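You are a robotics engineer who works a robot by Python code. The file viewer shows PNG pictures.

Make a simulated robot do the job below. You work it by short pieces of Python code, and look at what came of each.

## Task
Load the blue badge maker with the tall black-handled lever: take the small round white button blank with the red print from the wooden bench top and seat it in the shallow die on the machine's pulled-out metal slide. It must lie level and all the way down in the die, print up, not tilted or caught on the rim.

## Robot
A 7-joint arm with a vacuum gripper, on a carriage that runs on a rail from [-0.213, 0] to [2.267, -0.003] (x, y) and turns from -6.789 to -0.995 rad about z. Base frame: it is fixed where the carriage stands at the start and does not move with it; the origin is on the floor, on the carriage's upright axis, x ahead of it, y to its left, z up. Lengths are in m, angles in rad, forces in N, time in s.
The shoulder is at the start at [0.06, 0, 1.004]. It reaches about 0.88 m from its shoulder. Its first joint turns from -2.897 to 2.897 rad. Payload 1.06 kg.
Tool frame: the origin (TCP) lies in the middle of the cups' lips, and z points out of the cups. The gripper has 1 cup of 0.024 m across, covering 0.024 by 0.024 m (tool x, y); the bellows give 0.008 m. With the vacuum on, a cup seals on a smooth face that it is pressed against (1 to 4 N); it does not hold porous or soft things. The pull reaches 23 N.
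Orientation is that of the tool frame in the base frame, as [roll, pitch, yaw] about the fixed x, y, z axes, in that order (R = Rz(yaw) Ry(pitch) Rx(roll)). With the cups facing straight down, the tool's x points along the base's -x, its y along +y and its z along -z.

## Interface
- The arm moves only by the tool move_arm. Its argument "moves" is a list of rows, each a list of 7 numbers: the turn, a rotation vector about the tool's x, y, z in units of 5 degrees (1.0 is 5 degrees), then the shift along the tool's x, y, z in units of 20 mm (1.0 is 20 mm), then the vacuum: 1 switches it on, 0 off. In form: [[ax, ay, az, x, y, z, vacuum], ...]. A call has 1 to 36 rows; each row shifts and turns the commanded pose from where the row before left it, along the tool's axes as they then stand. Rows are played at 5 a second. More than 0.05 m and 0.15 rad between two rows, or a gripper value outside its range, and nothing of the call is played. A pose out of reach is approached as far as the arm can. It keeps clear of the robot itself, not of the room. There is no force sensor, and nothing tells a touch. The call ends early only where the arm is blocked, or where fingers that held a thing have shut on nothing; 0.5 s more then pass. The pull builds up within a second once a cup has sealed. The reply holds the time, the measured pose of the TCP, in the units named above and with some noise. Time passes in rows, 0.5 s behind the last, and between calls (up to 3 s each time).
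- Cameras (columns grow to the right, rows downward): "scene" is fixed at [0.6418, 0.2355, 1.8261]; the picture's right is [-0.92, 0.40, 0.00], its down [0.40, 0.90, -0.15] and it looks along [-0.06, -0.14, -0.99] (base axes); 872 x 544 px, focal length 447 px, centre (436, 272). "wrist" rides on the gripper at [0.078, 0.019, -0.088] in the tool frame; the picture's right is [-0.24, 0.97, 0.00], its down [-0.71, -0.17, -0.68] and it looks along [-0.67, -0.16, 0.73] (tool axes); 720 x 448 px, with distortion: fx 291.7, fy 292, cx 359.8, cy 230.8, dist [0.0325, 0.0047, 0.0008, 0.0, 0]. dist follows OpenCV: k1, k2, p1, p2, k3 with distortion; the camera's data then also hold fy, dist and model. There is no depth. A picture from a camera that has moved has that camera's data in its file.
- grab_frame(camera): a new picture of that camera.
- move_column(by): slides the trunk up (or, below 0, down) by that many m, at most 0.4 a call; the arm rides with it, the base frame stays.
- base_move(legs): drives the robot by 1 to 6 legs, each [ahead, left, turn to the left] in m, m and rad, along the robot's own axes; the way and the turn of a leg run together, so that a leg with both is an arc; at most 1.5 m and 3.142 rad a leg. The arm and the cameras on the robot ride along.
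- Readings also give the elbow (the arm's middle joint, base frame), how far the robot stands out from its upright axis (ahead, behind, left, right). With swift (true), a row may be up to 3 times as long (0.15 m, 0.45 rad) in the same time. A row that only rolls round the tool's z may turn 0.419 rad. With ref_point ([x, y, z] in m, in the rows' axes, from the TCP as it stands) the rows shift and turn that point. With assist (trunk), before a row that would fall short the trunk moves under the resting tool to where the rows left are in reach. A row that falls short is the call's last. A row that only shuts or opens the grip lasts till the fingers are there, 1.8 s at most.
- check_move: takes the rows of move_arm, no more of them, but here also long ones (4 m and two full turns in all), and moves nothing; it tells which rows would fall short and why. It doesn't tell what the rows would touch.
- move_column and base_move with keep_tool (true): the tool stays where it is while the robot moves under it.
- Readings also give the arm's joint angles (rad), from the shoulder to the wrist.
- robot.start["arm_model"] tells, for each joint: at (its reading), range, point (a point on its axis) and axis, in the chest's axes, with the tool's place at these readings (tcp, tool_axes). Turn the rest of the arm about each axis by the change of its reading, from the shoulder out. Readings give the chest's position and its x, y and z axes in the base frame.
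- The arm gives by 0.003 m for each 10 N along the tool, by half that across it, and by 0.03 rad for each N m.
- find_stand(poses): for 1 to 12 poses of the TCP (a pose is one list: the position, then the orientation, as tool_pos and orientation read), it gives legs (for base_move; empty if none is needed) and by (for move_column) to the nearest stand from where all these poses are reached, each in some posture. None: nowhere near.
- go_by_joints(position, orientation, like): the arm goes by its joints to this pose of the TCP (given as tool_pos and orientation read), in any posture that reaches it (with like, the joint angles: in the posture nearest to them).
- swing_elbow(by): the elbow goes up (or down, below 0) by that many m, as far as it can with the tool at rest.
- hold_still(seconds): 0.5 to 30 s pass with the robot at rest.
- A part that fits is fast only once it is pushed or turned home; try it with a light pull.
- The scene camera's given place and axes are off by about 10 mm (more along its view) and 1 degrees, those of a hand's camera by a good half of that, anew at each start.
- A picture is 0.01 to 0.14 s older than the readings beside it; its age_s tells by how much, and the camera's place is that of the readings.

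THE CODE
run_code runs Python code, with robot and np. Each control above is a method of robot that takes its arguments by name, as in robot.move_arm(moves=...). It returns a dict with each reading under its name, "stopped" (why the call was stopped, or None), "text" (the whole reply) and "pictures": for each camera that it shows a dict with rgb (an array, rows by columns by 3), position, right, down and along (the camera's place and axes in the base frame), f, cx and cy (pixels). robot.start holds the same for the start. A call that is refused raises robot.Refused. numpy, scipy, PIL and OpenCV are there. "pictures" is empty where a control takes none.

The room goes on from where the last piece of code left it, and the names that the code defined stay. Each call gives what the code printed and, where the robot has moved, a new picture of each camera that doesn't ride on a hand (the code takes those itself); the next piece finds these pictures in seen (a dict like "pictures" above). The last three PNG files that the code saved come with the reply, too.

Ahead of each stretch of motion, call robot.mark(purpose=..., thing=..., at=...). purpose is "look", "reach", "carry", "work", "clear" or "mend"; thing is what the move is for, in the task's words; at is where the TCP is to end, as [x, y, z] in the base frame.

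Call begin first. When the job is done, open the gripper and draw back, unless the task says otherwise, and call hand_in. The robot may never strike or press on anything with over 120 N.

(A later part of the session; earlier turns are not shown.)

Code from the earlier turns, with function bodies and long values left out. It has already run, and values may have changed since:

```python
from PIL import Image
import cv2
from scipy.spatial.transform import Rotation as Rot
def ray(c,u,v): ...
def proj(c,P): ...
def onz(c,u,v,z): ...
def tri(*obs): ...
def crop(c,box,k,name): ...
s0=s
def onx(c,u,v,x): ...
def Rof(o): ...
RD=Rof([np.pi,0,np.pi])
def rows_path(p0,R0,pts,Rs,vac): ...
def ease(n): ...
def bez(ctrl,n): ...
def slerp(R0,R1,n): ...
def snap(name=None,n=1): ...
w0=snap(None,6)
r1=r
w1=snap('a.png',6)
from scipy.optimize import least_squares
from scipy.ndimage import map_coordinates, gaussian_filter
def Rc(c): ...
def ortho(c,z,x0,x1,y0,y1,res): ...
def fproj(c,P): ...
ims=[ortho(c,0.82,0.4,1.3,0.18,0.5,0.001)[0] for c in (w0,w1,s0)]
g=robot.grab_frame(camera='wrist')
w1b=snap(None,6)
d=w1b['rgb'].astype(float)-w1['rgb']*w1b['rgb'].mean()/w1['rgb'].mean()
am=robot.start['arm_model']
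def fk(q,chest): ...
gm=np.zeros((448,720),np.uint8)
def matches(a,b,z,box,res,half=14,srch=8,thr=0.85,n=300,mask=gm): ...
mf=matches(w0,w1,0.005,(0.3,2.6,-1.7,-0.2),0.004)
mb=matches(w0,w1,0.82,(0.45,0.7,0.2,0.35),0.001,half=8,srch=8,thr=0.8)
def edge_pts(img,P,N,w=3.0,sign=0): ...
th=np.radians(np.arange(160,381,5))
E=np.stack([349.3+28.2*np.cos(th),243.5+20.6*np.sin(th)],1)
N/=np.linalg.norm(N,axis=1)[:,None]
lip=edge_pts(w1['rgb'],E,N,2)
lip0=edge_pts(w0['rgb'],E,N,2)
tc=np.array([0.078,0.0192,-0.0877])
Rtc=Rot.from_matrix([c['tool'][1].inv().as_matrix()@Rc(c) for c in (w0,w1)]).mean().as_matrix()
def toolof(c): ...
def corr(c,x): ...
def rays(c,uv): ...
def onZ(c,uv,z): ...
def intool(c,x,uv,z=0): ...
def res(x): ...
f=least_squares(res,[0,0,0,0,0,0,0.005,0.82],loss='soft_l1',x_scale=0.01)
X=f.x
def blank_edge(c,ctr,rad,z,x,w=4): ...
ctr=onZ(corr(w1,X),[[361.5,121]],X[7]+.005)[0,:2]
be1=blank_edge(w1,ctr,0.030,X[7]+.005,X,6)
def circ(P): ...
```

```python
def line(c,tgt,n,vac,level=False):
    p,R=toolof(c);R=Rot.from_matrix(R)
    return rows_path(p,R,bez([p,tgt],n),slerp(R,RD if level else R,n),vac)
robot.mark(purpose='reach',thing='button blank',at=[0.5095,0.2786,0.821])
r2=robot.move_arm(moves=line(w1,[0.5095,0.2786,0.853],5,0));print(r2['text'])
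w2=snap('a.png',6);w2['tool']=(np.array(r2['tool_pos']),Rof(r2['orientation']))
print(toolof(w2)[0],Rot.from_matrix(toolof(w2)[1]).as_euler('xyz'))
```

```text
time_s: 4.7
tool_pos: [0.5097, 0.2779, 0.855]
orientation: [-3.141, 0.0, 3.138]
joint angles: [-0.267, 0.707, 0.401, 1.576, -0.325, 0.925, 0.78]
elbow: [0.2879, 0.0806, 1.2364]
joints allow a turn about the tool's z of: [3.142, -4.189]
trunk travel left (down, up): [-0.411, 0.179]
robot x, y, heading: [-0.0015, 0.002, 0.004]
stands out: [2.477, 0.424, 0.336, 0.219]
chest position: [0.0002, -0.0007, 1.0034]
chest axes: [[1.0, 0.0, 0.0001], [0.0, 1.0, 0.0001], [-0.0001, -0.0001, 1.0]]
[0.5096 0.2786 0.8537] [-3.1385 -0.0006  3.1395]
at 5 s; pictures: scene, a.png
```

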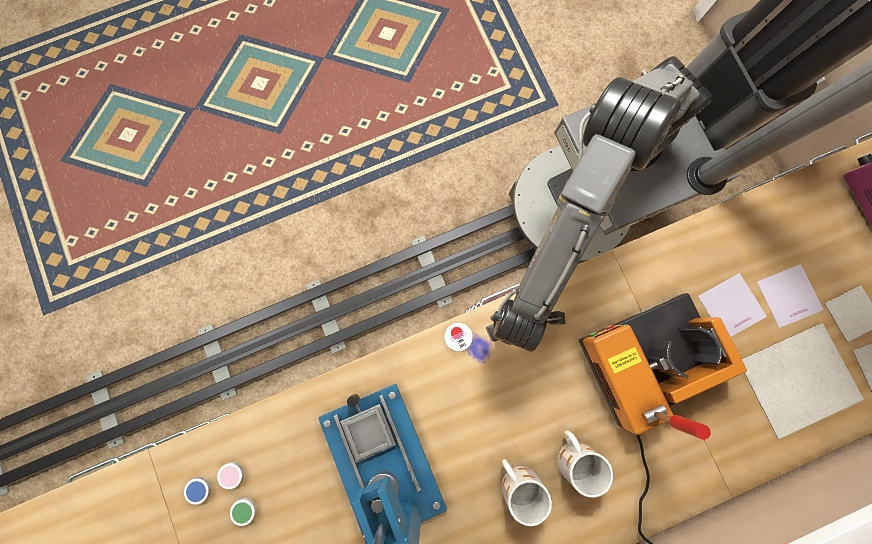

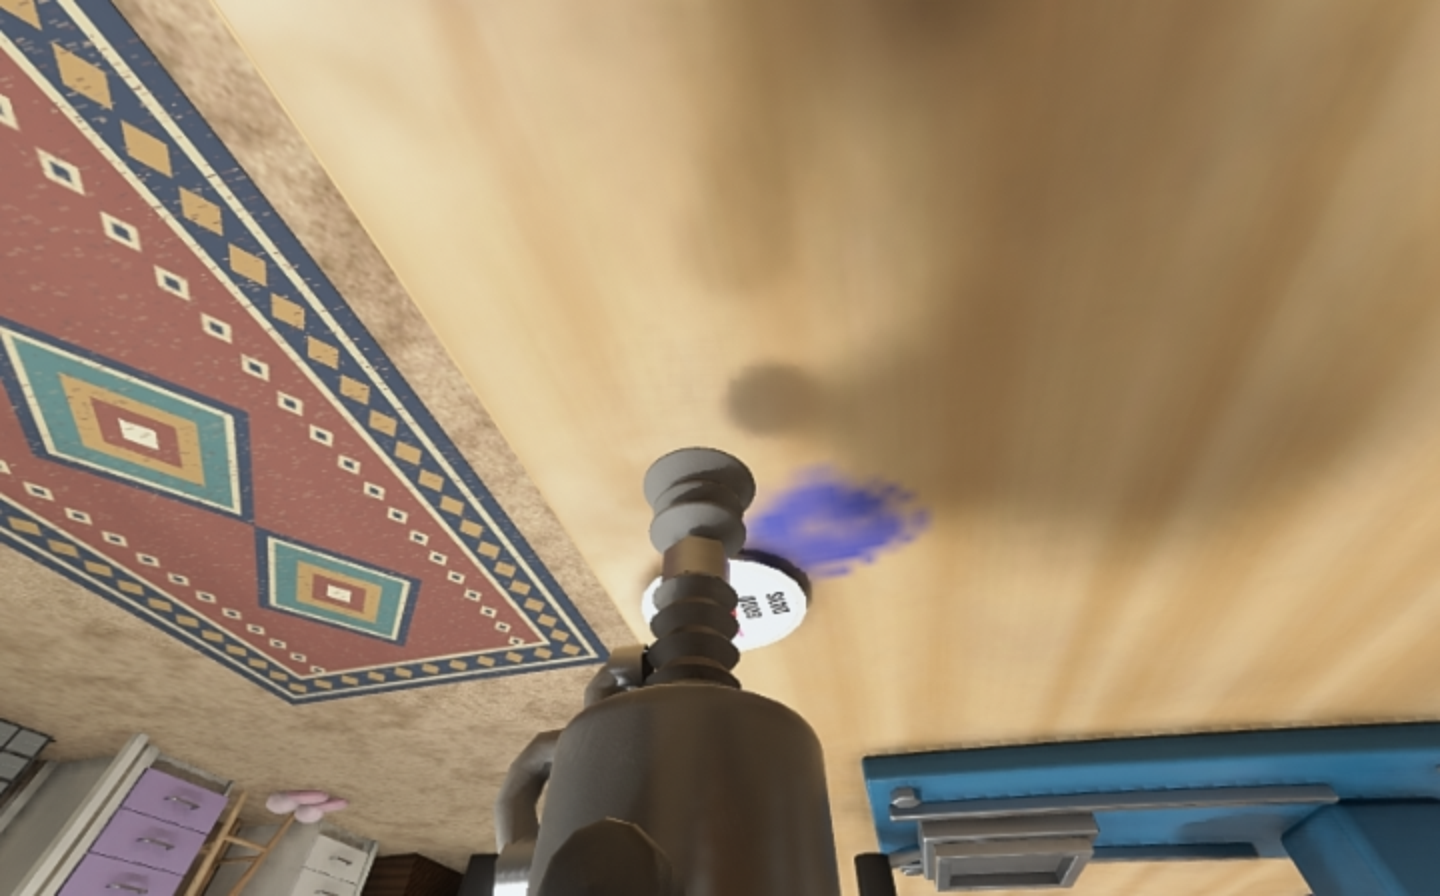

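```python
s2=seen['scene'];s2b=robot.grab_frame(camera='scene')['pictures']['scene']
w2b=snap(None,6)
print(w2b['position'],w2['position'])
def sblank(c,u,v):
    a=c['rgb'][v-22:v+22,u-22:u+22].astype(int);m=((a[...,2]>215)&(a[...,1]>215)).astype(np.uint8)
    cn=max(cv2.findContours(m,cv2.RETR_EXTERNAL,cv2.CHAIN_APPROX_NONE)[0],key=cv2.contourArea);e=cv2.fitEllipse(cn)
    return np.array(e[0])+[u-22,v-22],e[1]
for c,u,v in ((s0,502,326),(s2,458,337),(s2b,458,337)):
    e=sblank(c,u,v);print(e,onZ(c,[e[0]],0.822))
crop(w2b,(305,255,425,345),9,'a.png')
crop(s2b,(420,295,520,385),8,'b.png')
ims=[ortho(corr(c,X),0.817,0.46,0.80,0.22,0.35,0.0004)[0] for c in (w1,w2,w2b)]
Image.fromarray(np.vstack(ims)).save('c.png')
```

```text
[0.4317 0.2982 0.9414] [0.4317 0.2982 0.9414]
(array([501.7746, 325.7007]), (26.61782455444336, 27.352937698364258)) [[0.4952 0.2667 0.822 ]]
(array([458.0601, 336.3812]), (26.685508728027344, 27.315738677978516)) [[0.5941 0.2489 0.822 ]]
(array([458.0601, 336.3812]), (26.685508728027344, 27.315738677978516)) [[0.5941 0.2489 0.822 ]]
at 5 s; pictures: a.png, b.png, c.png
```

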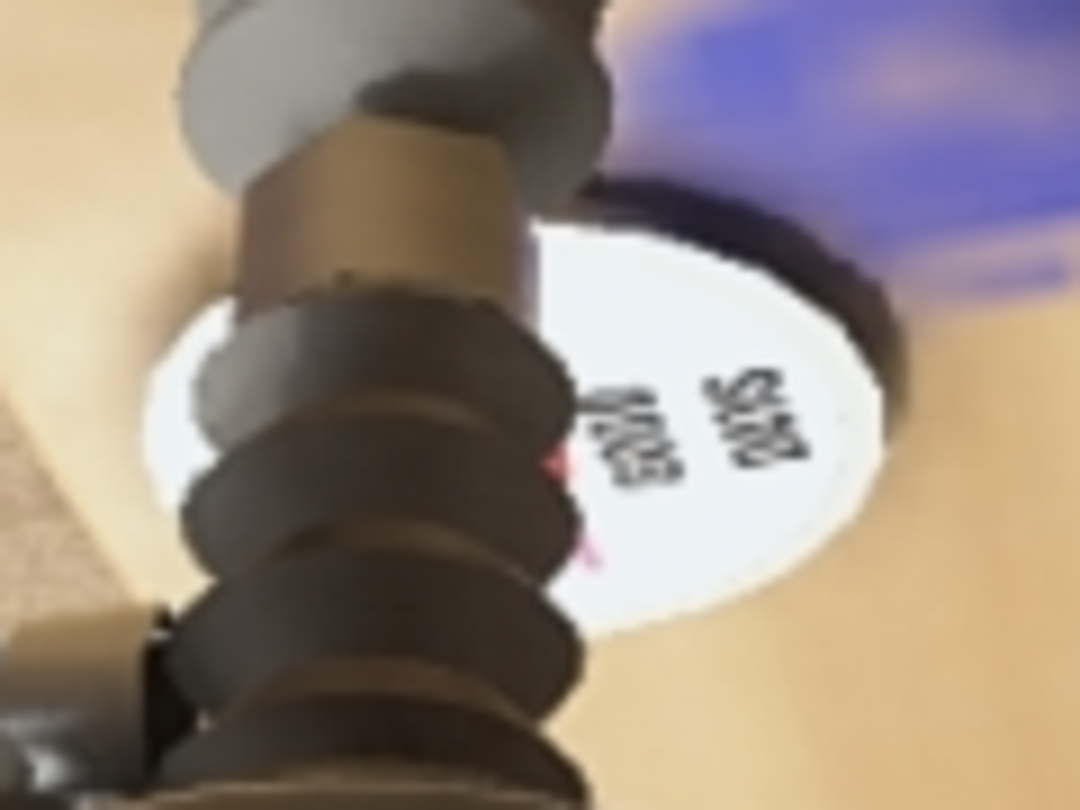

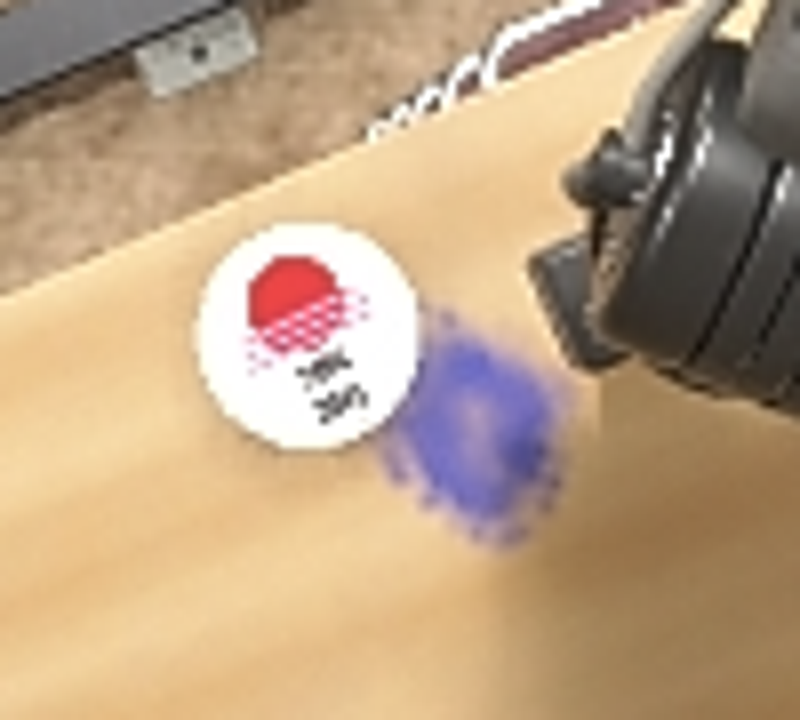

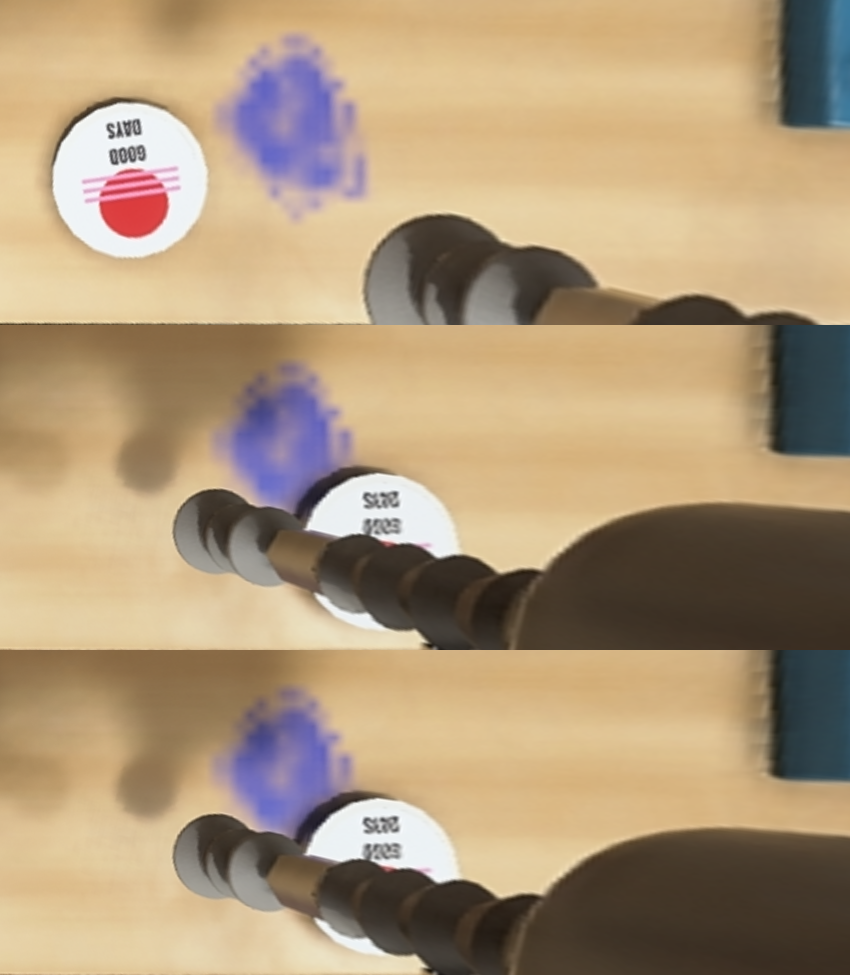

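```python
frames=[w0,w1,w2]
M=[(0,1,'f',matches(corr(w0,X),corr(w1,X),0.0,(0.3,2.6,-1.7,-0.2),0.004)),
   (1,2,'f',matches(corr(w1,X),corr(w2,X),0.0,(0.3,2.6,-1.7,-0.2),0.004)),
   (0,1,'b',matches(corr(w0,X),corr(w1,X),0.816,(0.535,0.7,0.2,0.35),0.0007,half=10,srch=8,thr=0.8)),]
m2=gm.copy();cv2.ellipse(m2,(362,298),(46,30),0,0,360,1,-1);w2['mask']=m2
M.append((1,2,'b',matches(corr(w1,X),corr(w2,X),0.815,(0.535,0.7,0.2,0.36),0.0005,half=10,srch=8,thr=0.85)))
print([len(m[3]) for m in M])
def cam(i,x):
    c=corr(frames[i],x)
    return corr(c,x[9+6*i:15+6*i])
def res(x):
    cs=[cam(i,x) for i in range(len(frames))];r=[]
    for i,j,k,m in M:
        if len(m): r.append((fproj(cs[j],onZ(cs[i],m[:,:2],x[6] if k=='f' else x[7]))-m[:,2:]).ravel()/0.4)
    r.append((np.linalg.norm(intool(w1,x,np.r_[lip,lip0])[:,:2],axis=1)-0.012-x[8])/0.0002)
    r+=[x[:3]/0.01,x[3:6]/0.006,[(x[6]-0.004)/0.004,x[8]/0.0002],(x[9:].reshape(-1,6)/([0.001]*3+[0.0003]*3)).ravel()]
    return np.concatenate(r)
f=least_squares(res,np.r_[X[:8],0,np.zeros(18)],loss='soft_l1',x_scale=0.01);X=f.x
print(X[:9],'\n',np.sqrt(np.diag(np.linalg.inv(f.jac.T@f.jac)))[:9],np.median(np.abs(f.fun)),'\n',X[9:].reshape(-1,6))
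be2=blank_edge(w2,[0.6085,0.2608],0.0304,0.820,X,5)
keep=((be2[:,0]>373)|((be2[:,0]<324)&(be2[:,1]>292)&(be2[:,1]<308)));be2=be2[keep]
for z in (0.817,0.819,0.821,0.823,0.825):
    a=circ(onZ(cam(1,X),be1,z));b=circ(onZ(cam(2,X),be2,z));print(z,a,b,b[0]-a[0])
```

```text
[189, 237, 18, 14]
[-0.0017  0.0036  0.0022  0.0039 -0.0075 -0.004  -0.0033  0.8153 -0.0001] 
 [0.0021 0.0018 0.0018 0.0002 0.0003 0.0025 0.0029 0.0019 0.0002] 0.11702037328163328 
 [[-0.0002 -0.0002 -0.0008 -0.     -0.      0.    ]
 [ 0.001  -0.0007 -0.0004 -0.0002  0.0002  0.0003]
 [-0.0015  0.001   0.0023  0.0002 -0.0001 -0.0006]]
0.817 (array([0.5121, 0.2775, 0.0308]), np.float64(0.00014098767296375292)) (array([0.6121, 0.26  , 0.0312]), np.float64(0.00015599019571014362)) [ 0.1    -0.0175  0.0004]
0.819 (array([0.5113, 0.2777, 0.0305]), np.float64(0.00013969199591411764)) (array([0.609 , 0.2607, 0.0307]), np.float64(0.00015343544397065825)) [ 0.0978 -0.017   0.0002]
0.821 (array([0.5104, 0.2779, 0.0302]), np.float64(0.0001383963647935097)) (array([0.6059, 0.2614, 0.0302]), np.float64(0.00015088100017664392)) [ 0.0956 -0.0165 -0.0001]
0.823 (array([0.5095, 0.2781, 0.0299]), np.float64(0.0001371007920297142)) (array([0.6029, 0.2621, 0.0296]), np.float64(0.00014832687251522349)) [ 0.0934 -0.0159 -0.0003]
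0.825 (array([0.5087, 0.2783, 0.0297]), np.float64(0.00013580526816827574)) (array([0.5998, 0.2629, 0.0291]), np.float64(0.00014577306236966954)) [ 0.0911 -0.0154 -0.0005]
at 5 s; pictures: none, as the robot has not moved
```

```python
robot.mark(purpose='reach',thing='button blank',at=[0.608,0.261,0.819])
p,R=toolof(w2);R=Rot.from_matrix(R)
pts=bez([p,[0.595,0.263,0.856],[0.608,0.261,0.841]],6)
r3=robot.move_arm(moves=rows_path(p,R,pts,[R]*6,0));print(r3['text'])
w3=snap('a.png',6);w3['tool']=(np.array(r3['tool_pos']),Rof(r3['orientation']))
print(toolof(w3)[0],Rot.from_matrix(toolof(w3)[1]).as_euler('xyz'))
```

```text
time_s: 6.5
tool_pos: [0.6063, 0.2627, 0.8415]
orientation: [-3.141, 0.0, 3.138]
joint angles: [-0.248, 0.948, 0.365, 1.159, -0.333, 1.091, 0.627]
elbow: [0.3359, 0.0829, 1.1688]
joints allow a turn about the tool's z of: [2.793, -3.84]
trunk travel left (down, up): [-0.411, 0.179]
robot x, y, heading: [-0.0015, 0.002, 0.004]
stands out: [2.477, 0.424, 0.318, 0.218]
chest position: [0.0002, -0.0006, 1.0034]
chest axes: [[1.0, 0.0, 0.0001], [0.0, 1.0, 0.0], [-0.0001, 0.0, 1.0]]
[0.6069 0.2636 0.841 ] [3.1412 0.0007 3.1393]
at 6 s; pictures: scene, a.png
```

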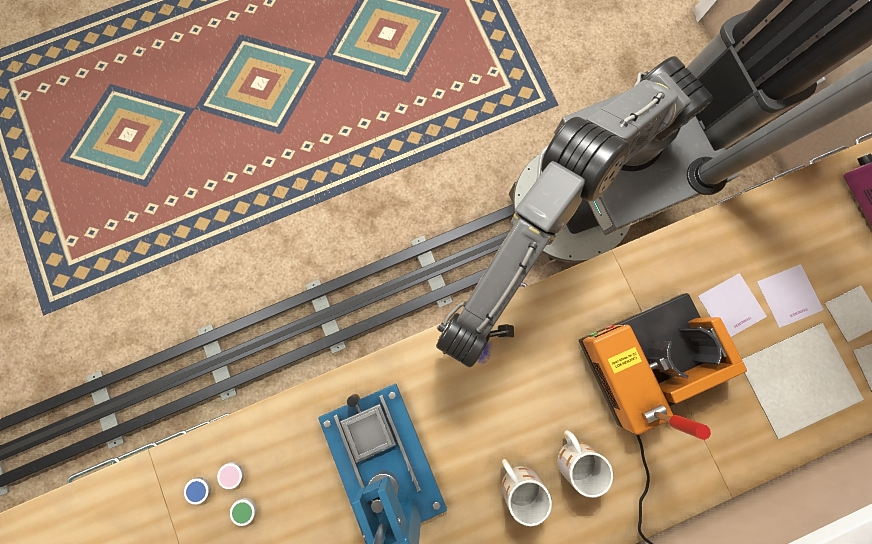

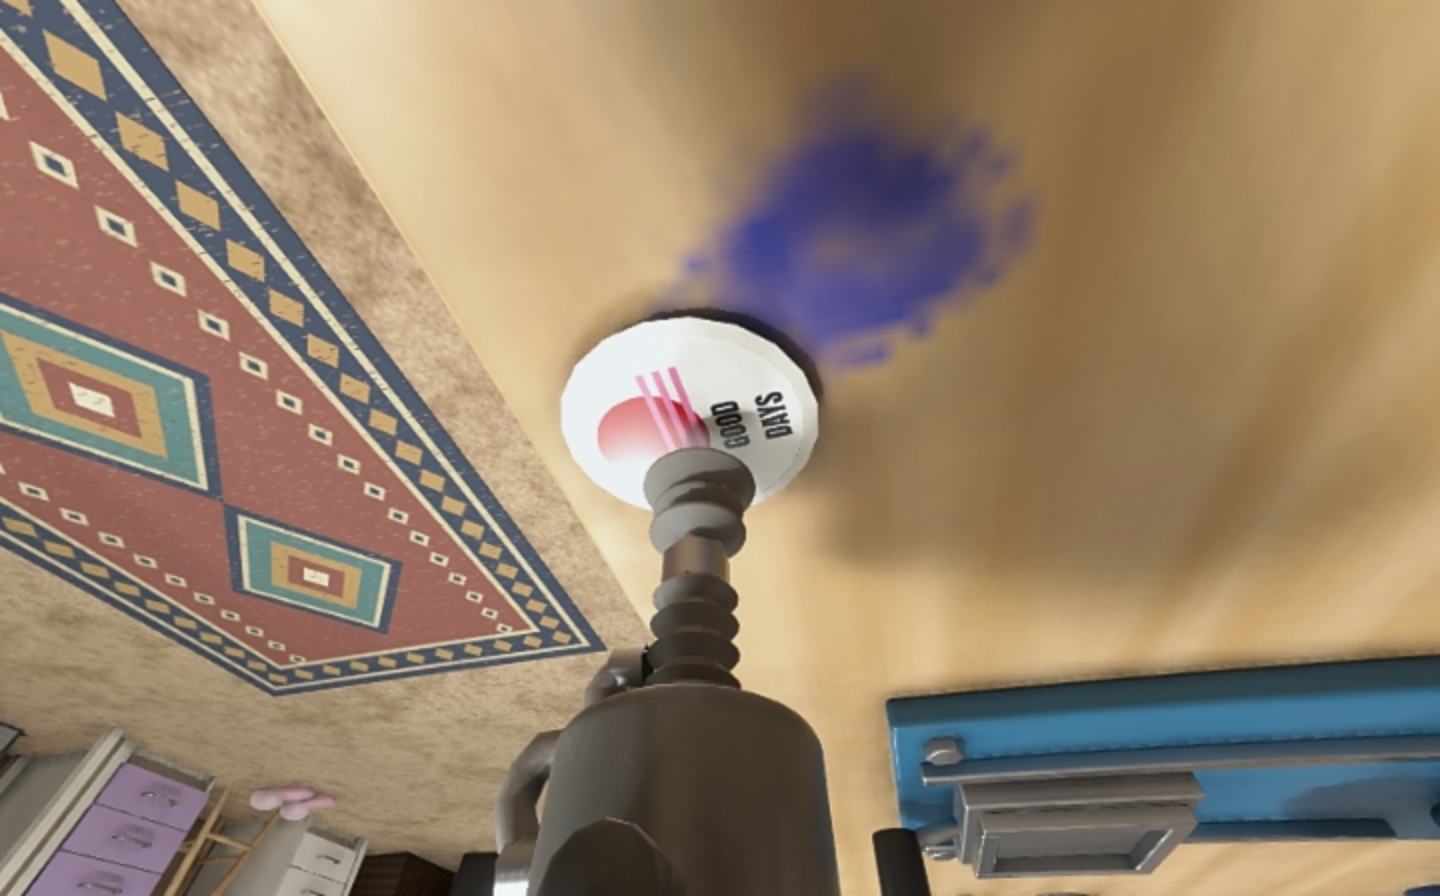

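```python
frames=[w0,w1,w2,w3]
m3=gm.copy();cv2.ellipse(m3,(346,204),(70,54),0,0,360,1,-1);w3['mask']=m3
M+=[(2,3,'f',matches(corr(w2,X),corr(w3,X),0.0,(0.3,2.6,-1.7,-0.2),0.004)),
    (1,3,'b',matches(corr(w1,X),corr(w3,X),0.815,(0.535,0.7,0.2,0.36),0.0005,half=10,srch=8,thr=0.85)),
    (2,3,'b',matches(corr(w2,X),corr(w3,X),0.815,(0.535,0.7,0.2,0.36),0.0005,half=10,srch=8,thr=0.85))]
print([len(m[3]) for m in M])
f=least_squares(res,np.r_[X,np.zeros(6)],loss='soft_l1',x_scale=0.01);X=f.x
print(X[:9],'\n',np.sqrt(np.diag(np.linalg.inv(f.jac.T@f.jac)))[:9],np.median(np.abs(f.fun)),'\n',X[9:].reshape(-1,6))
be3=blank_edge(w3,[0.608,0.261],0.0304,0.820,X,6)
be3=be3[~((be3[:,0]>316)&(be3[:,0]<384)&(be3[:,1]>215))]
for z in (0.817,0.819,0.821,0.823):
    print(z,circ(onZ(cam(2,X),be2,z)),circ(onZ(cam(3,X),be3,z)))
crop(w3,(270,145,425,270),7,'a.png')
ims=[ortho(cam(i,X),0.821,0.565,0.655,0.22,0.30,0.00015)[0] for i in (2,3)]
Image.fromarray(np.hstack(ims)).save('b.png')
a,b=dict(cam(2,X)),dict(cam(3,X));a['mask']=b['mask']=gm*0
mt=matches(a,b,0.821,(0.59,0.63,0.268,0.30),0.0002,half=20,srch=15,thr=0.7,n=12)
for m in mt: print(tri((a,*m[:2]),(b,*m[2:])))
```

```text
[189, 237, 18, 14, 210, 13, 29]
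[-0.0006  0.0033  0.0027  0.0039 -0.0073 -0.004  -0.0022  0.816  -0.0001] 
 [0.0017 0.0015 0.0017 0.0002 0.0002 0.0025 0.0026 0.0018 0.0002] 0.11955837033649885 
 [[ 0.0001  0.0005 -0.0007 -0.     -0.0002  0.    ]
 [ 0.001  -0.0004 -0.0002 -0.0005  0.0002  0.    ]
 [-0.0014  0.0012  0.0025 -0.      0.0001 -0.0008]
 [-0.0003 -0.0018 -0.0002  0.0006 -0.0002  0.0003]]
0.817 (array([0.6123, 0.2597, 0.0312]), np.float64(0.00015134075967489075)) (array([0.6107, 0.2601, 0.0312]), np.float64(0.00011620212411197407))
0.819 (array([0.6093, 0.2604, 0.0307]), np.float64(0.00014887011318219818)) (array([0.609 , 0.2606, 0.0306]), np.float64(0.0001140746964858877))
0.821 (array([0.6062, 0.2611, 0.0302]), np.float64(0.00014639973668821222)) (array([0.6074, 0.2612, 0.03  ]), np.float64(0.00011194727069787749))
0.823 (array([0.6031, 0.2618, 0.0297]), np.float64(0.00014392963686436205)) (array([0.6058, 0.2617, 0.0295]), np.float64(0.00010981984700149844))
(array([0.6018, 0.2784, 0.8199]), [0.0001, 0.0001])
(array([0.6083, 0.2829, 0.8199]), [0.0001, 0.0001])
(array([0.6143, 0.2837, 0.8199]), [0.0001, 0.0001])
(array([0.6032, 0.282 , 0.8198]), [0.0001, 0.0001])
(array([0.6145, 0.2789, 0.82  ]), [0.0001, 0.0001])
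(array([0.6116, 0.2784, 0.8199]), [0.0001, 0.0001])
(array([0.6062, 0.2829, 0.82  ]), [0.0001, 0.0001])
(array([0.6053, 0.2809, 0.8199]), [0.0001, 0.0001])
(array([0.6015, 0.2817, 0.8199]), [0.0001, 0.0001])
(array([0.6125, 0.2825, 0.8199]), [0.0001, 0.0001])
at 6 s; pictures: a.png, b.png
```

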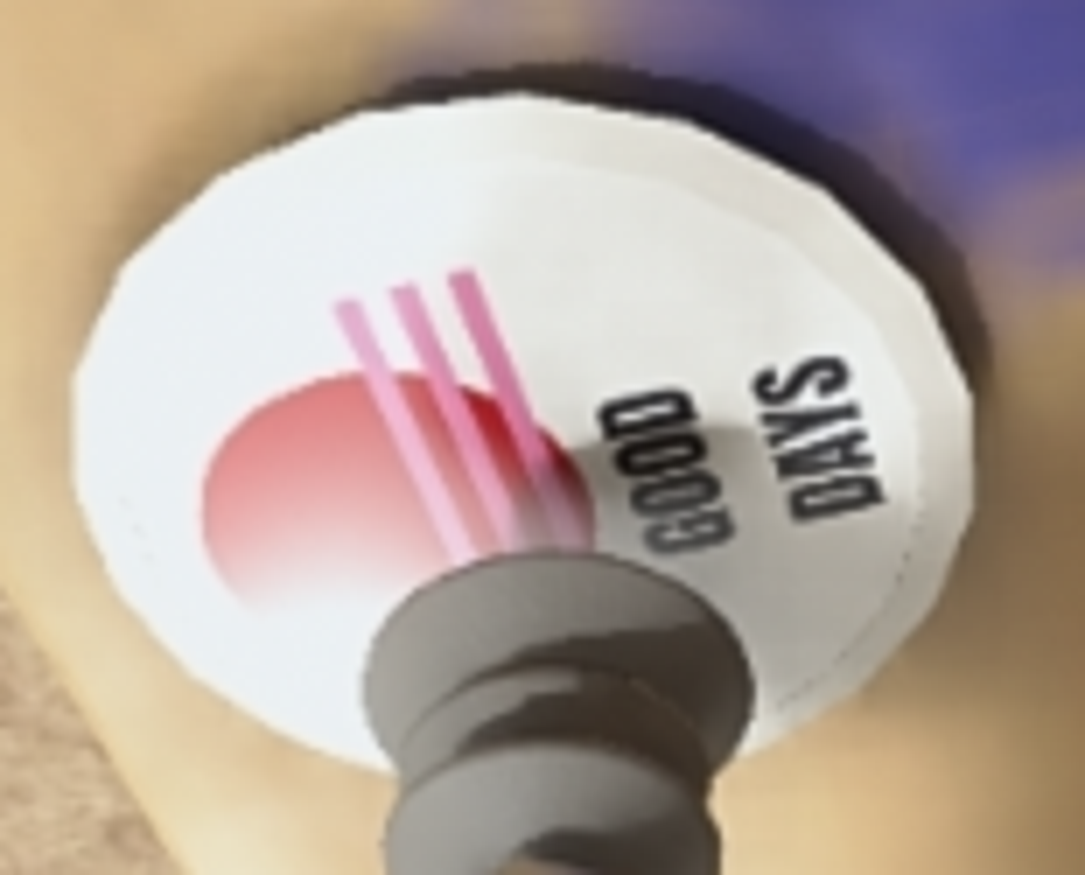

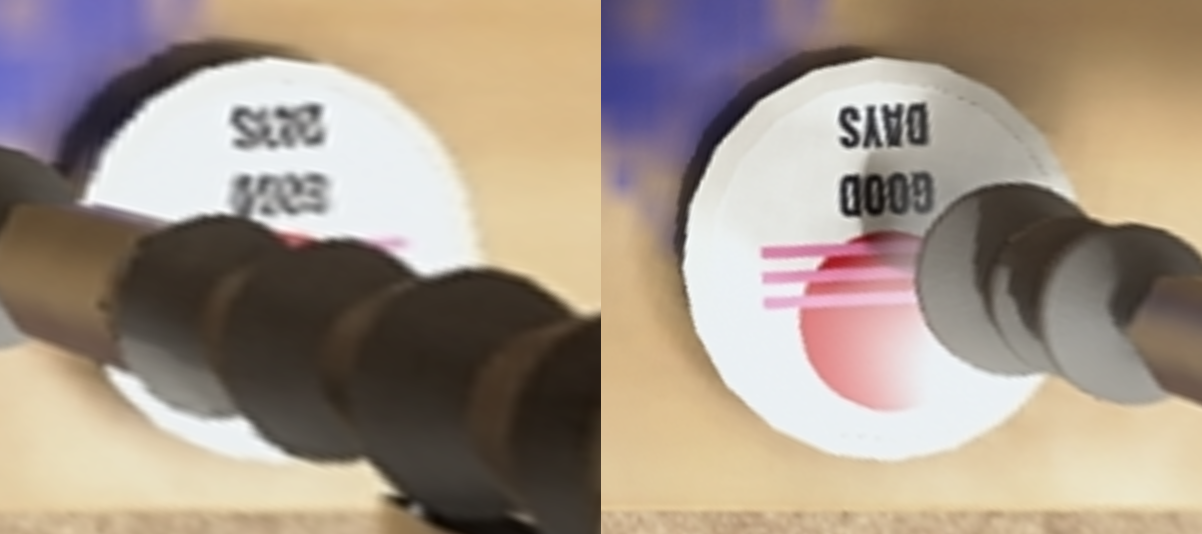

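```python
robot.mark(purpose='reach',thing='button blank',at=[0.6087,0.2607,0.8165])
p,R=toolof(w3);R=Rot.from_matrix(R)
pts=[[0.608,0.2617,0.832],[0.6085,0.2607,0.824],[0.6085,0.2607,0.819],[0.6085,0.2607,0.8163],[0.6085,0.2607,0.8163]]
rows=rows_path(p,R,pts,[R]*5,0)
for k in (2,3,4): rows[k][6]=1
r4=robot.move_arm(moves=rows);print(r4['text'])
w4=snap('a.png',6);w4['tool']=(np.array(r4['tool_pos']),Rof(r4['orientation']))
print(toolof(w4)[0],Rot.from_matrix(toolof(w4)[1]).as_euler('xyz'))
```

```text
time_s: 7.6
tool_pos: [0.6106, 0.2598, 0.8194]
orientation: [3.141, 0.003, 3.138]
joint angles: [-0.248, 0.983, 0.353, 1.161, -0.34, 1.052, 0.623]
elbow: [0.3442, 0.0864, 1.1582]
joints allow a turn about the tool's z of: [2.967, -3.84]
trunk travel left (down, up): [-0.411, 0.179]
robot x, y, heading: [-0.0015, 0.002, 0.004]
stands out: [2.477, 0.424, 0.315, 0.219]
chest position: [-0.0002, -0.0007, 1.0035]
chest axes: [[1.0, 0.0001, 0.0005], [-0.0001, 1.0, 0.0001], [-0.0005, -0.0001, 1.0]]
[0.6112 0.2607 0.8189] [3.1394 0.0034 3.1397]
at 8 s; pictures: scene, a.png
```

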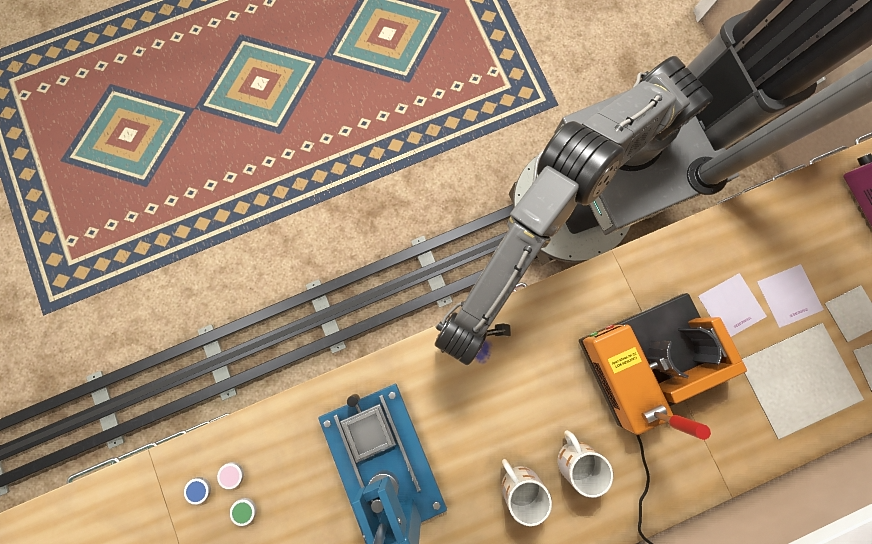

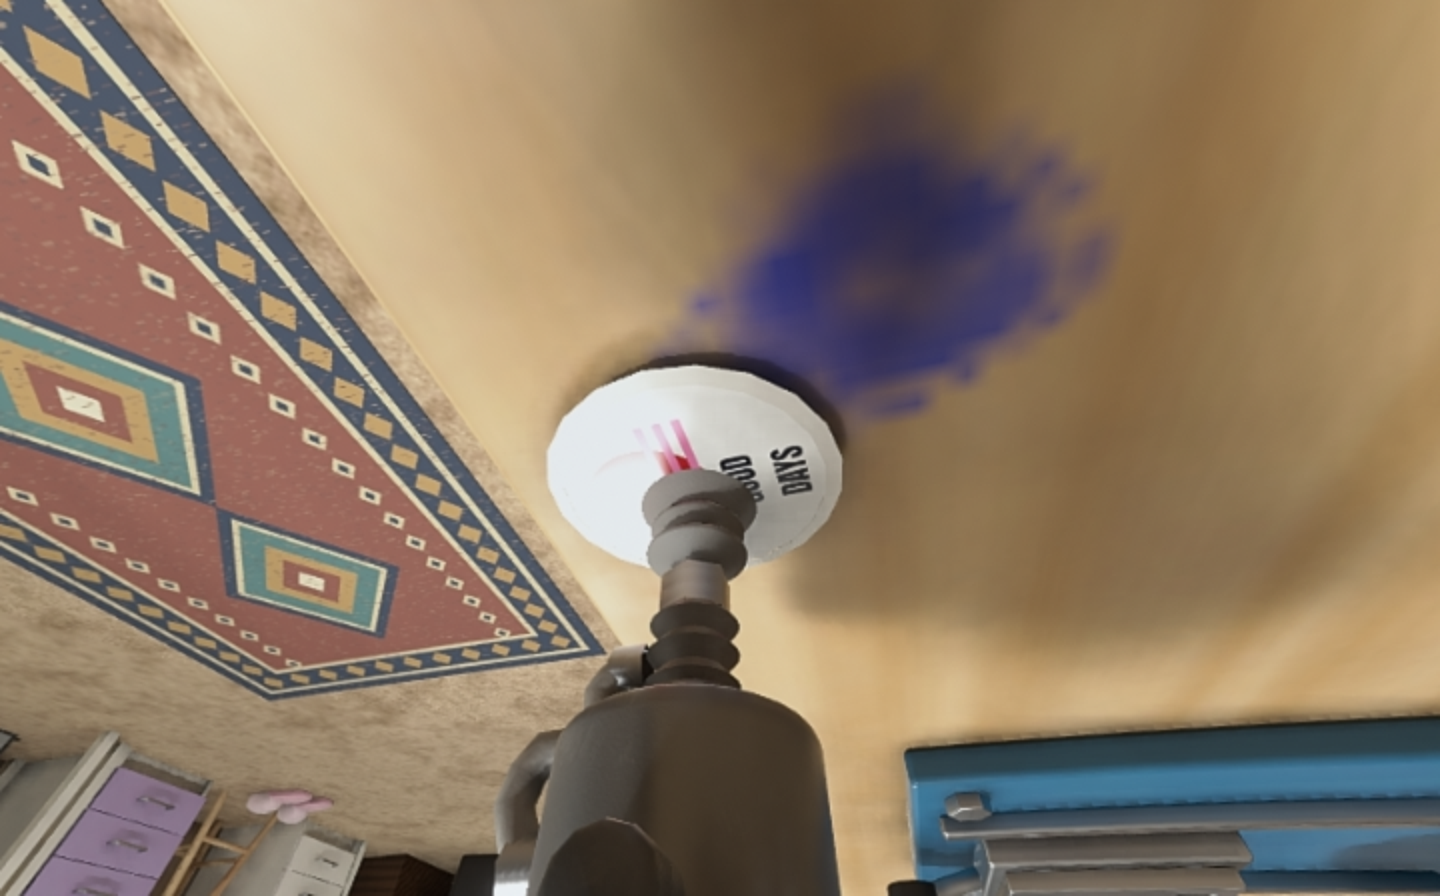

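```python
def be_hand(c,ctr,z):
    e=blank_edge(c,ctr,0.0305,z,X,7)
    return e[~((e[:,0]>316)&(e[:,0]<384)&(e[:,1]>225))]
be4=be_hand(w4,[0.6087,0.2607],0.8195)
for z in (0.817,0.819,0.821,0.823,0.826): print(z,circ(onZ(corr(w4,X),be4,z)))
crop(w4,(265,165,435,350),6,'a.png')
th=np.radians(np.arange(170,371,5))
E=np.stack([349.3+29*np.cos(th),254+20*np.sin(th)],1);N=np.stack([np.cos(th)/28.2,np.sin(th)/20.6],1);N/=np.linalg.norm(N,axis=1)[:,None]
lip4=edge_pts(w4['rgb'],E,N,2.5)
for z in (0,-0.002,-0.004,-0.006,-0.008): print(z,circ(intool(w4,X,lip4,z)))
```

```text
0.817 (array([0.6124, 0.2596, 0.0312]), np.float64(0.00021197264888112464))
0.819 (array([0.6105, 0.2602, 0.0304]), np.float64(0.00020710432690234198))
0.821 (array([0.6085, 0.2608, 0.0297]), np.float64(0.00020223606163377228))
0.823 (array([0.6065, 0.2614, 0.029 ]), np.float64(0.0001973678545625349))
0.826 (array([0.6035, 0.2623, 0.0279]), np.float64(0.00019006565039619193))
0 (array([-0.0062, -0.0016,  0.0125]), np.float64(0.00022851726840441043))
-0.002 (array([-0.004 , -0.0009,  0.0122]), np.float64(0.0002230885940495208))
-0.004 (array([-0.0019, -0.0003,  0.0119]), np.float64(0.00021766292613866644))
-0.006 (array([0.0002, 0.0003, 0.0116]), np.float64(0.0002122401513215126))
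-0.008 (array([0.0023, 0.0009, 0.0113]), np.float64(0.00020682071300374397))
at 8 s; pictures: a.png
```

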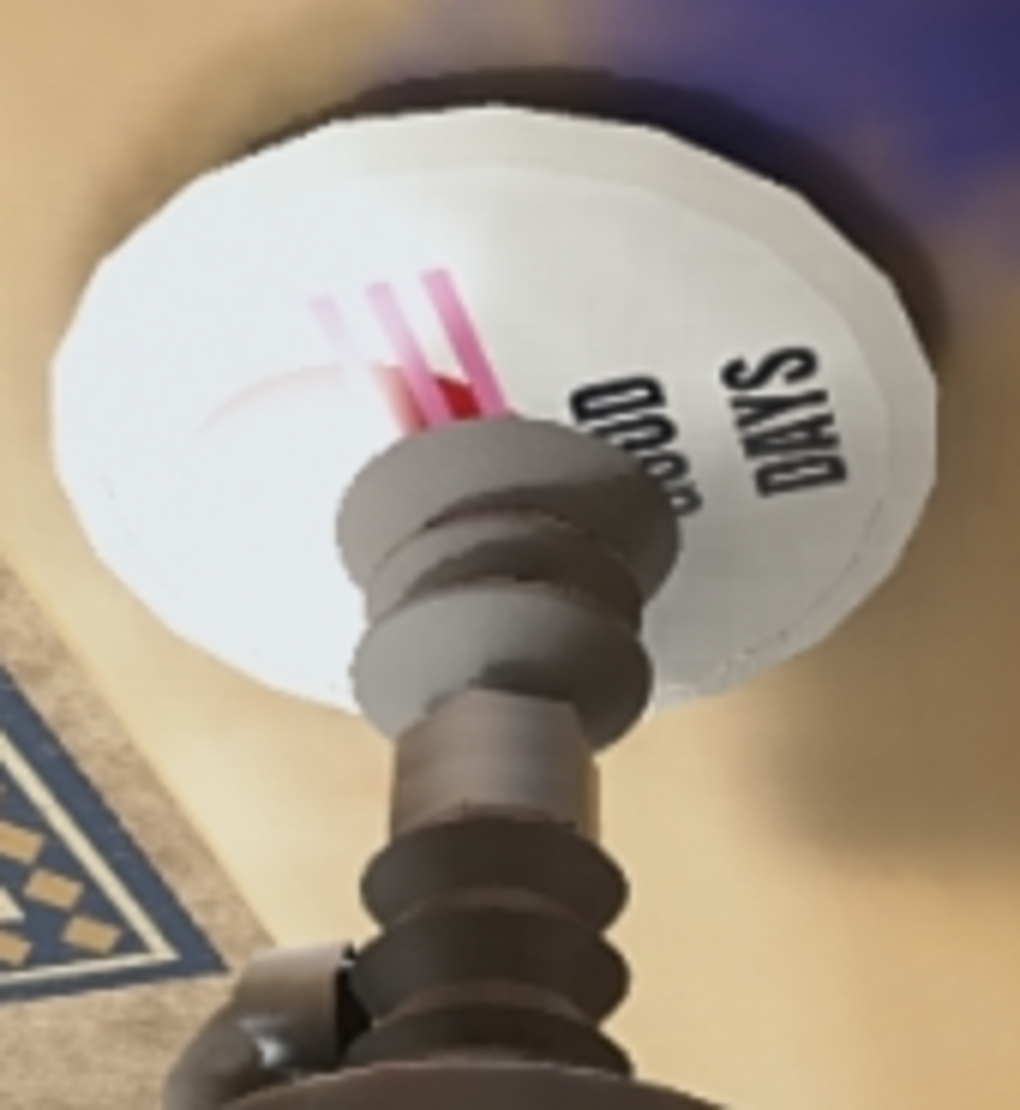

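```python
crop(w3,(425,365,615,448),7,'a.png')
def grid(c,z,box,res,step=0.01):
    im=ortho(c,z,*box,res)[0].copy()
    im=np.clip(im.astype(float)*1.5,0,255).astype(np.uint8)
    for x in np.arange(np.ceil(box[0]/step)*step,box[1],step):
        for y in np.arange(np.ceil(box[2]/step)*step,box[3],step):
            cv2.circle(im,(int(round((x-box[0])/res)),int(round((box[3]-y)/res))),1,(255,0,0),-1)
    return im
ims=[grid(cam(i,X),0.848,(0.80,0.93,0.30,0.425),0.00025) for i in range(4)]
Image.fromarray(np.vstack([np.hstack(ims[:2]),np.hstack(ims[2:])])).save('b.png')
print('knob top',tri((cam(0,X),580+356/6-.5,160+594/6-.5),(cam(1,X),410+195/9-.5,290+770/9-.5)))
```

```text
knob top (array([0.8603, 0.2934, 0.8739]), [0.0, 0.0])
at 8 s; pictures: a.png, b.png
```

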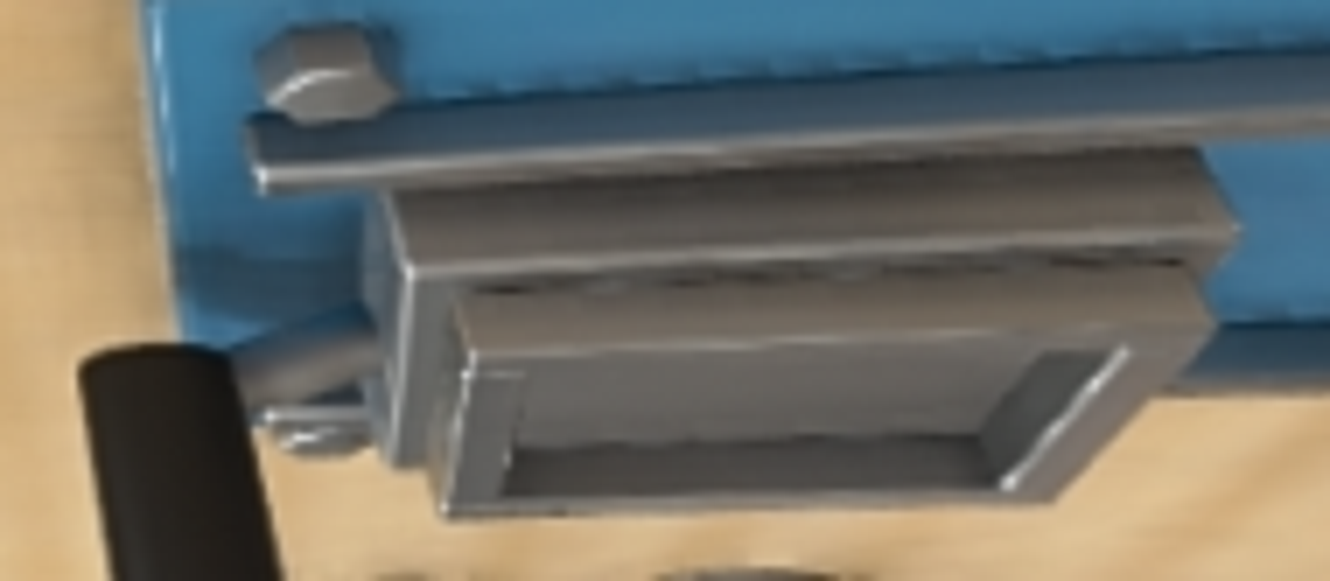

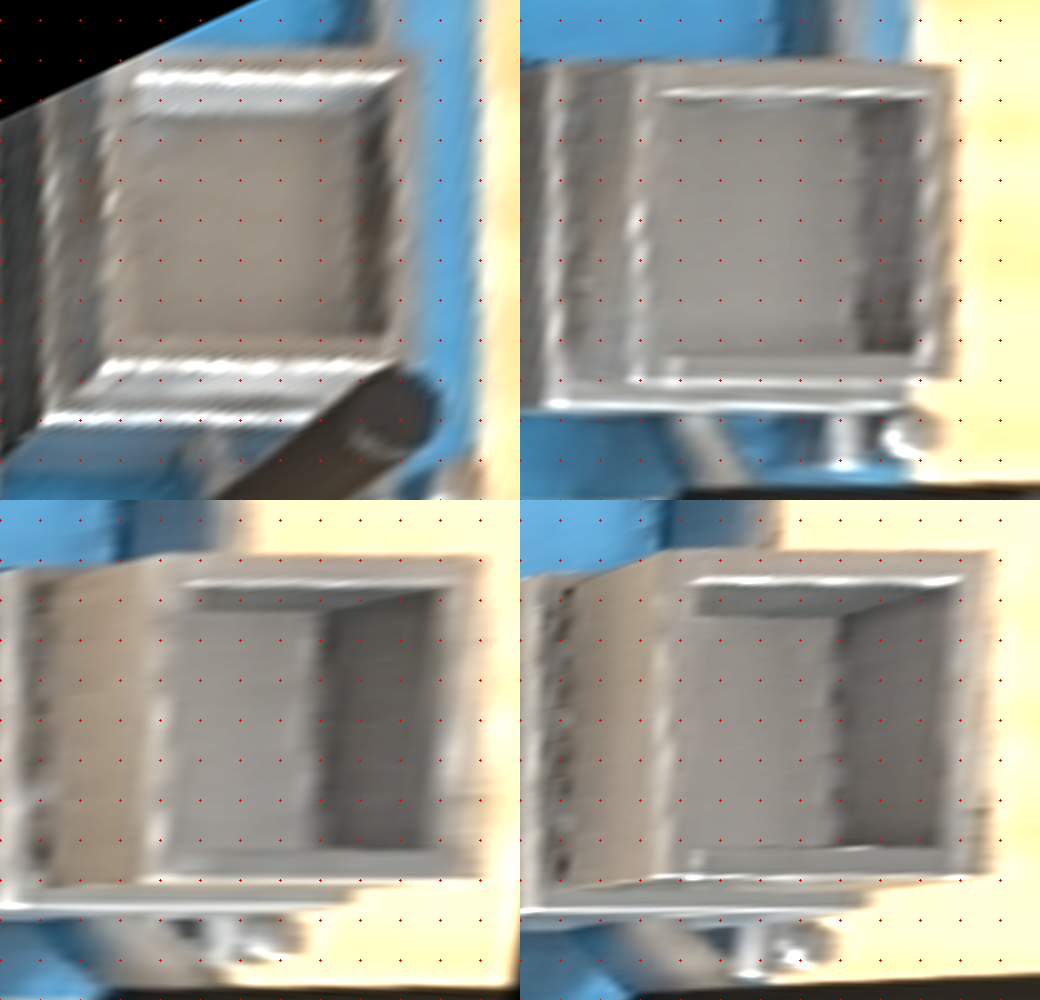

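```python
robot.mark(purpose='carry',thing='button blank',at=[0.861,0.367,0.85])
p,R=toolof(w4);R=Rot.from_matrix(R)
pts=bez([p,p+[0,0,0.05],[0.635,0.275,0.885]],5)
r5=robot.move_arm(moves=rows_path(p,R,pts,[R]*5,1));print(r5['text'])
w5=snap('a.png',6);w5['tool']=(np.array(r5['tool_pos']),Rof(r5['orientation']))
print(toolof(w5)[0],Rot.from_matrix(toolof(w5)[1]).as_euler('xyz'))
```

```text
time_s: 9.1
tool_pos: [0.633, 0.2731, 0.8825]
orientation: [-3.141, 0.0, 3.138]
joint angles: [-0.283, 0.998, 0.358, 0.93, -0.318, 1.258, 0.585]
elbow: [0.3407, 0.0944, 1.1528]
joints allow a turn about the tool's z of: [2.618, -3.84]
trunk travel left (down, up): [-0.411, 0.179]
robot x, y, heading: [-0.0015, 0.002, 0.004]
stands out: [2.477, 0.424, 0.326, 0.218]
chest position: [0.0002, -0.0007, 1.0034]
chest axes: [[1.0, 0.0, 0.0001], [0.0, 1.0, 0.0001], [-0.0001, -0.0001, 1.0]]
[0.6333 0.2736 0.8822] [3.141  0.0005 3.1387]
at 9 s; pictures: scene, a.png
```

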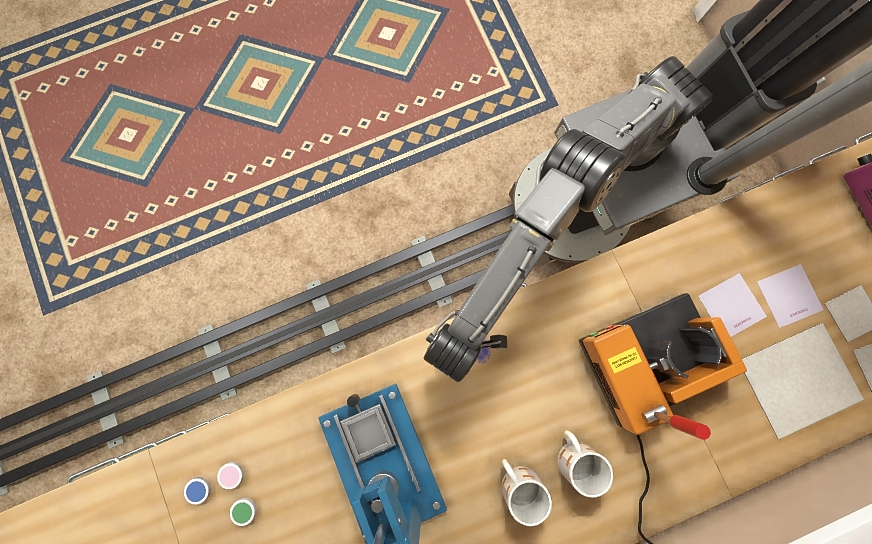

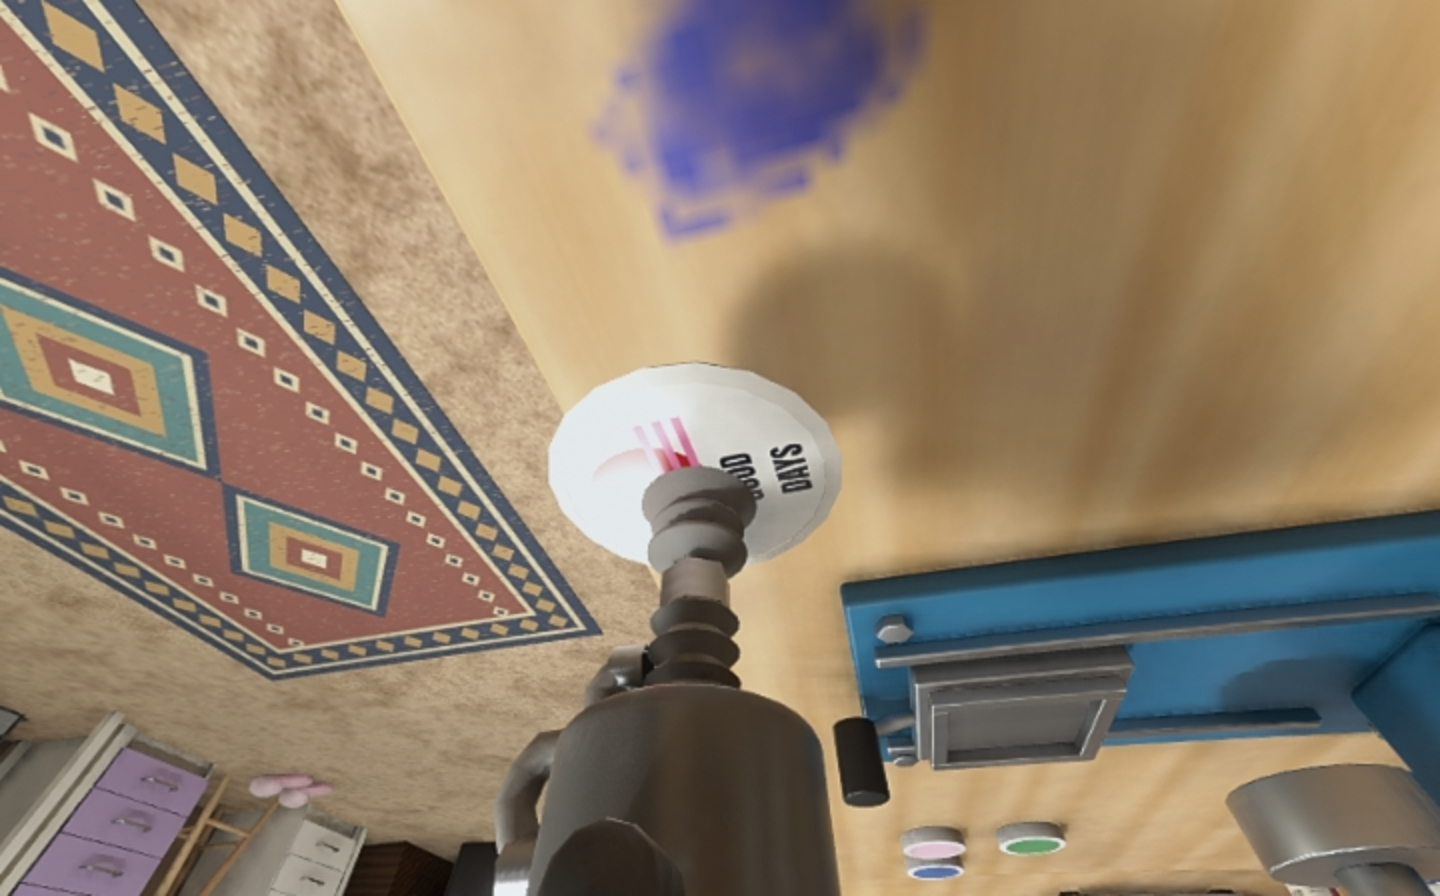

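```python
robot.mark(purpose='carry',thing='button blank',at=[0.861,0.367,0.85])
r6=robot.base_move(legs=[[0.35,-0.0005,0.0]],keep_tool=True);print(r6['text'])
w6=snap('a.png',6);w6['tool']=(np.array(r6['tool_pos']),Rof(r6['orientation']))
print(toolof(w6)[0],Rot.from_matrix(toolof(w6)[1]).as_euler('xyz'))
print(robot.check_move(moves=line(w6,[0.861,0.367,0.89],9,1)+[[0,0,0,0,0,2.2,1]])['text'])
```

```text
time_s: 16.5
tool_pos: [0.6384, 0.2739, 0.8823]
orientation: [-3.141, -0.001, 3.141]
joint angles: [-0.396, 0.222, 0.524, 2.244, -0.171, 0.712, 1.042]
elbow: [0.5028, 0.0554, 1.3217]
trunk travel left (down, up): [-0.411, 0.179]
robot x, y, heading: [0.3565, 0.0022, 0.006]
stands out: [2.122, 0.779, 0.332, 0.218]
chest position: [0.3551, -0.0005, 1.0036]
chest axes: [[1.0, 0.0031, -0.0001], [-0.0031, 1.0, 0.0], [0.0001, 0.0, 1.0]]
[0.6375 0.2736 0.8816] [-3.1409  0.0007  3.1411]
every row is in reach
at 17 s; pictures: scene, a.png
```

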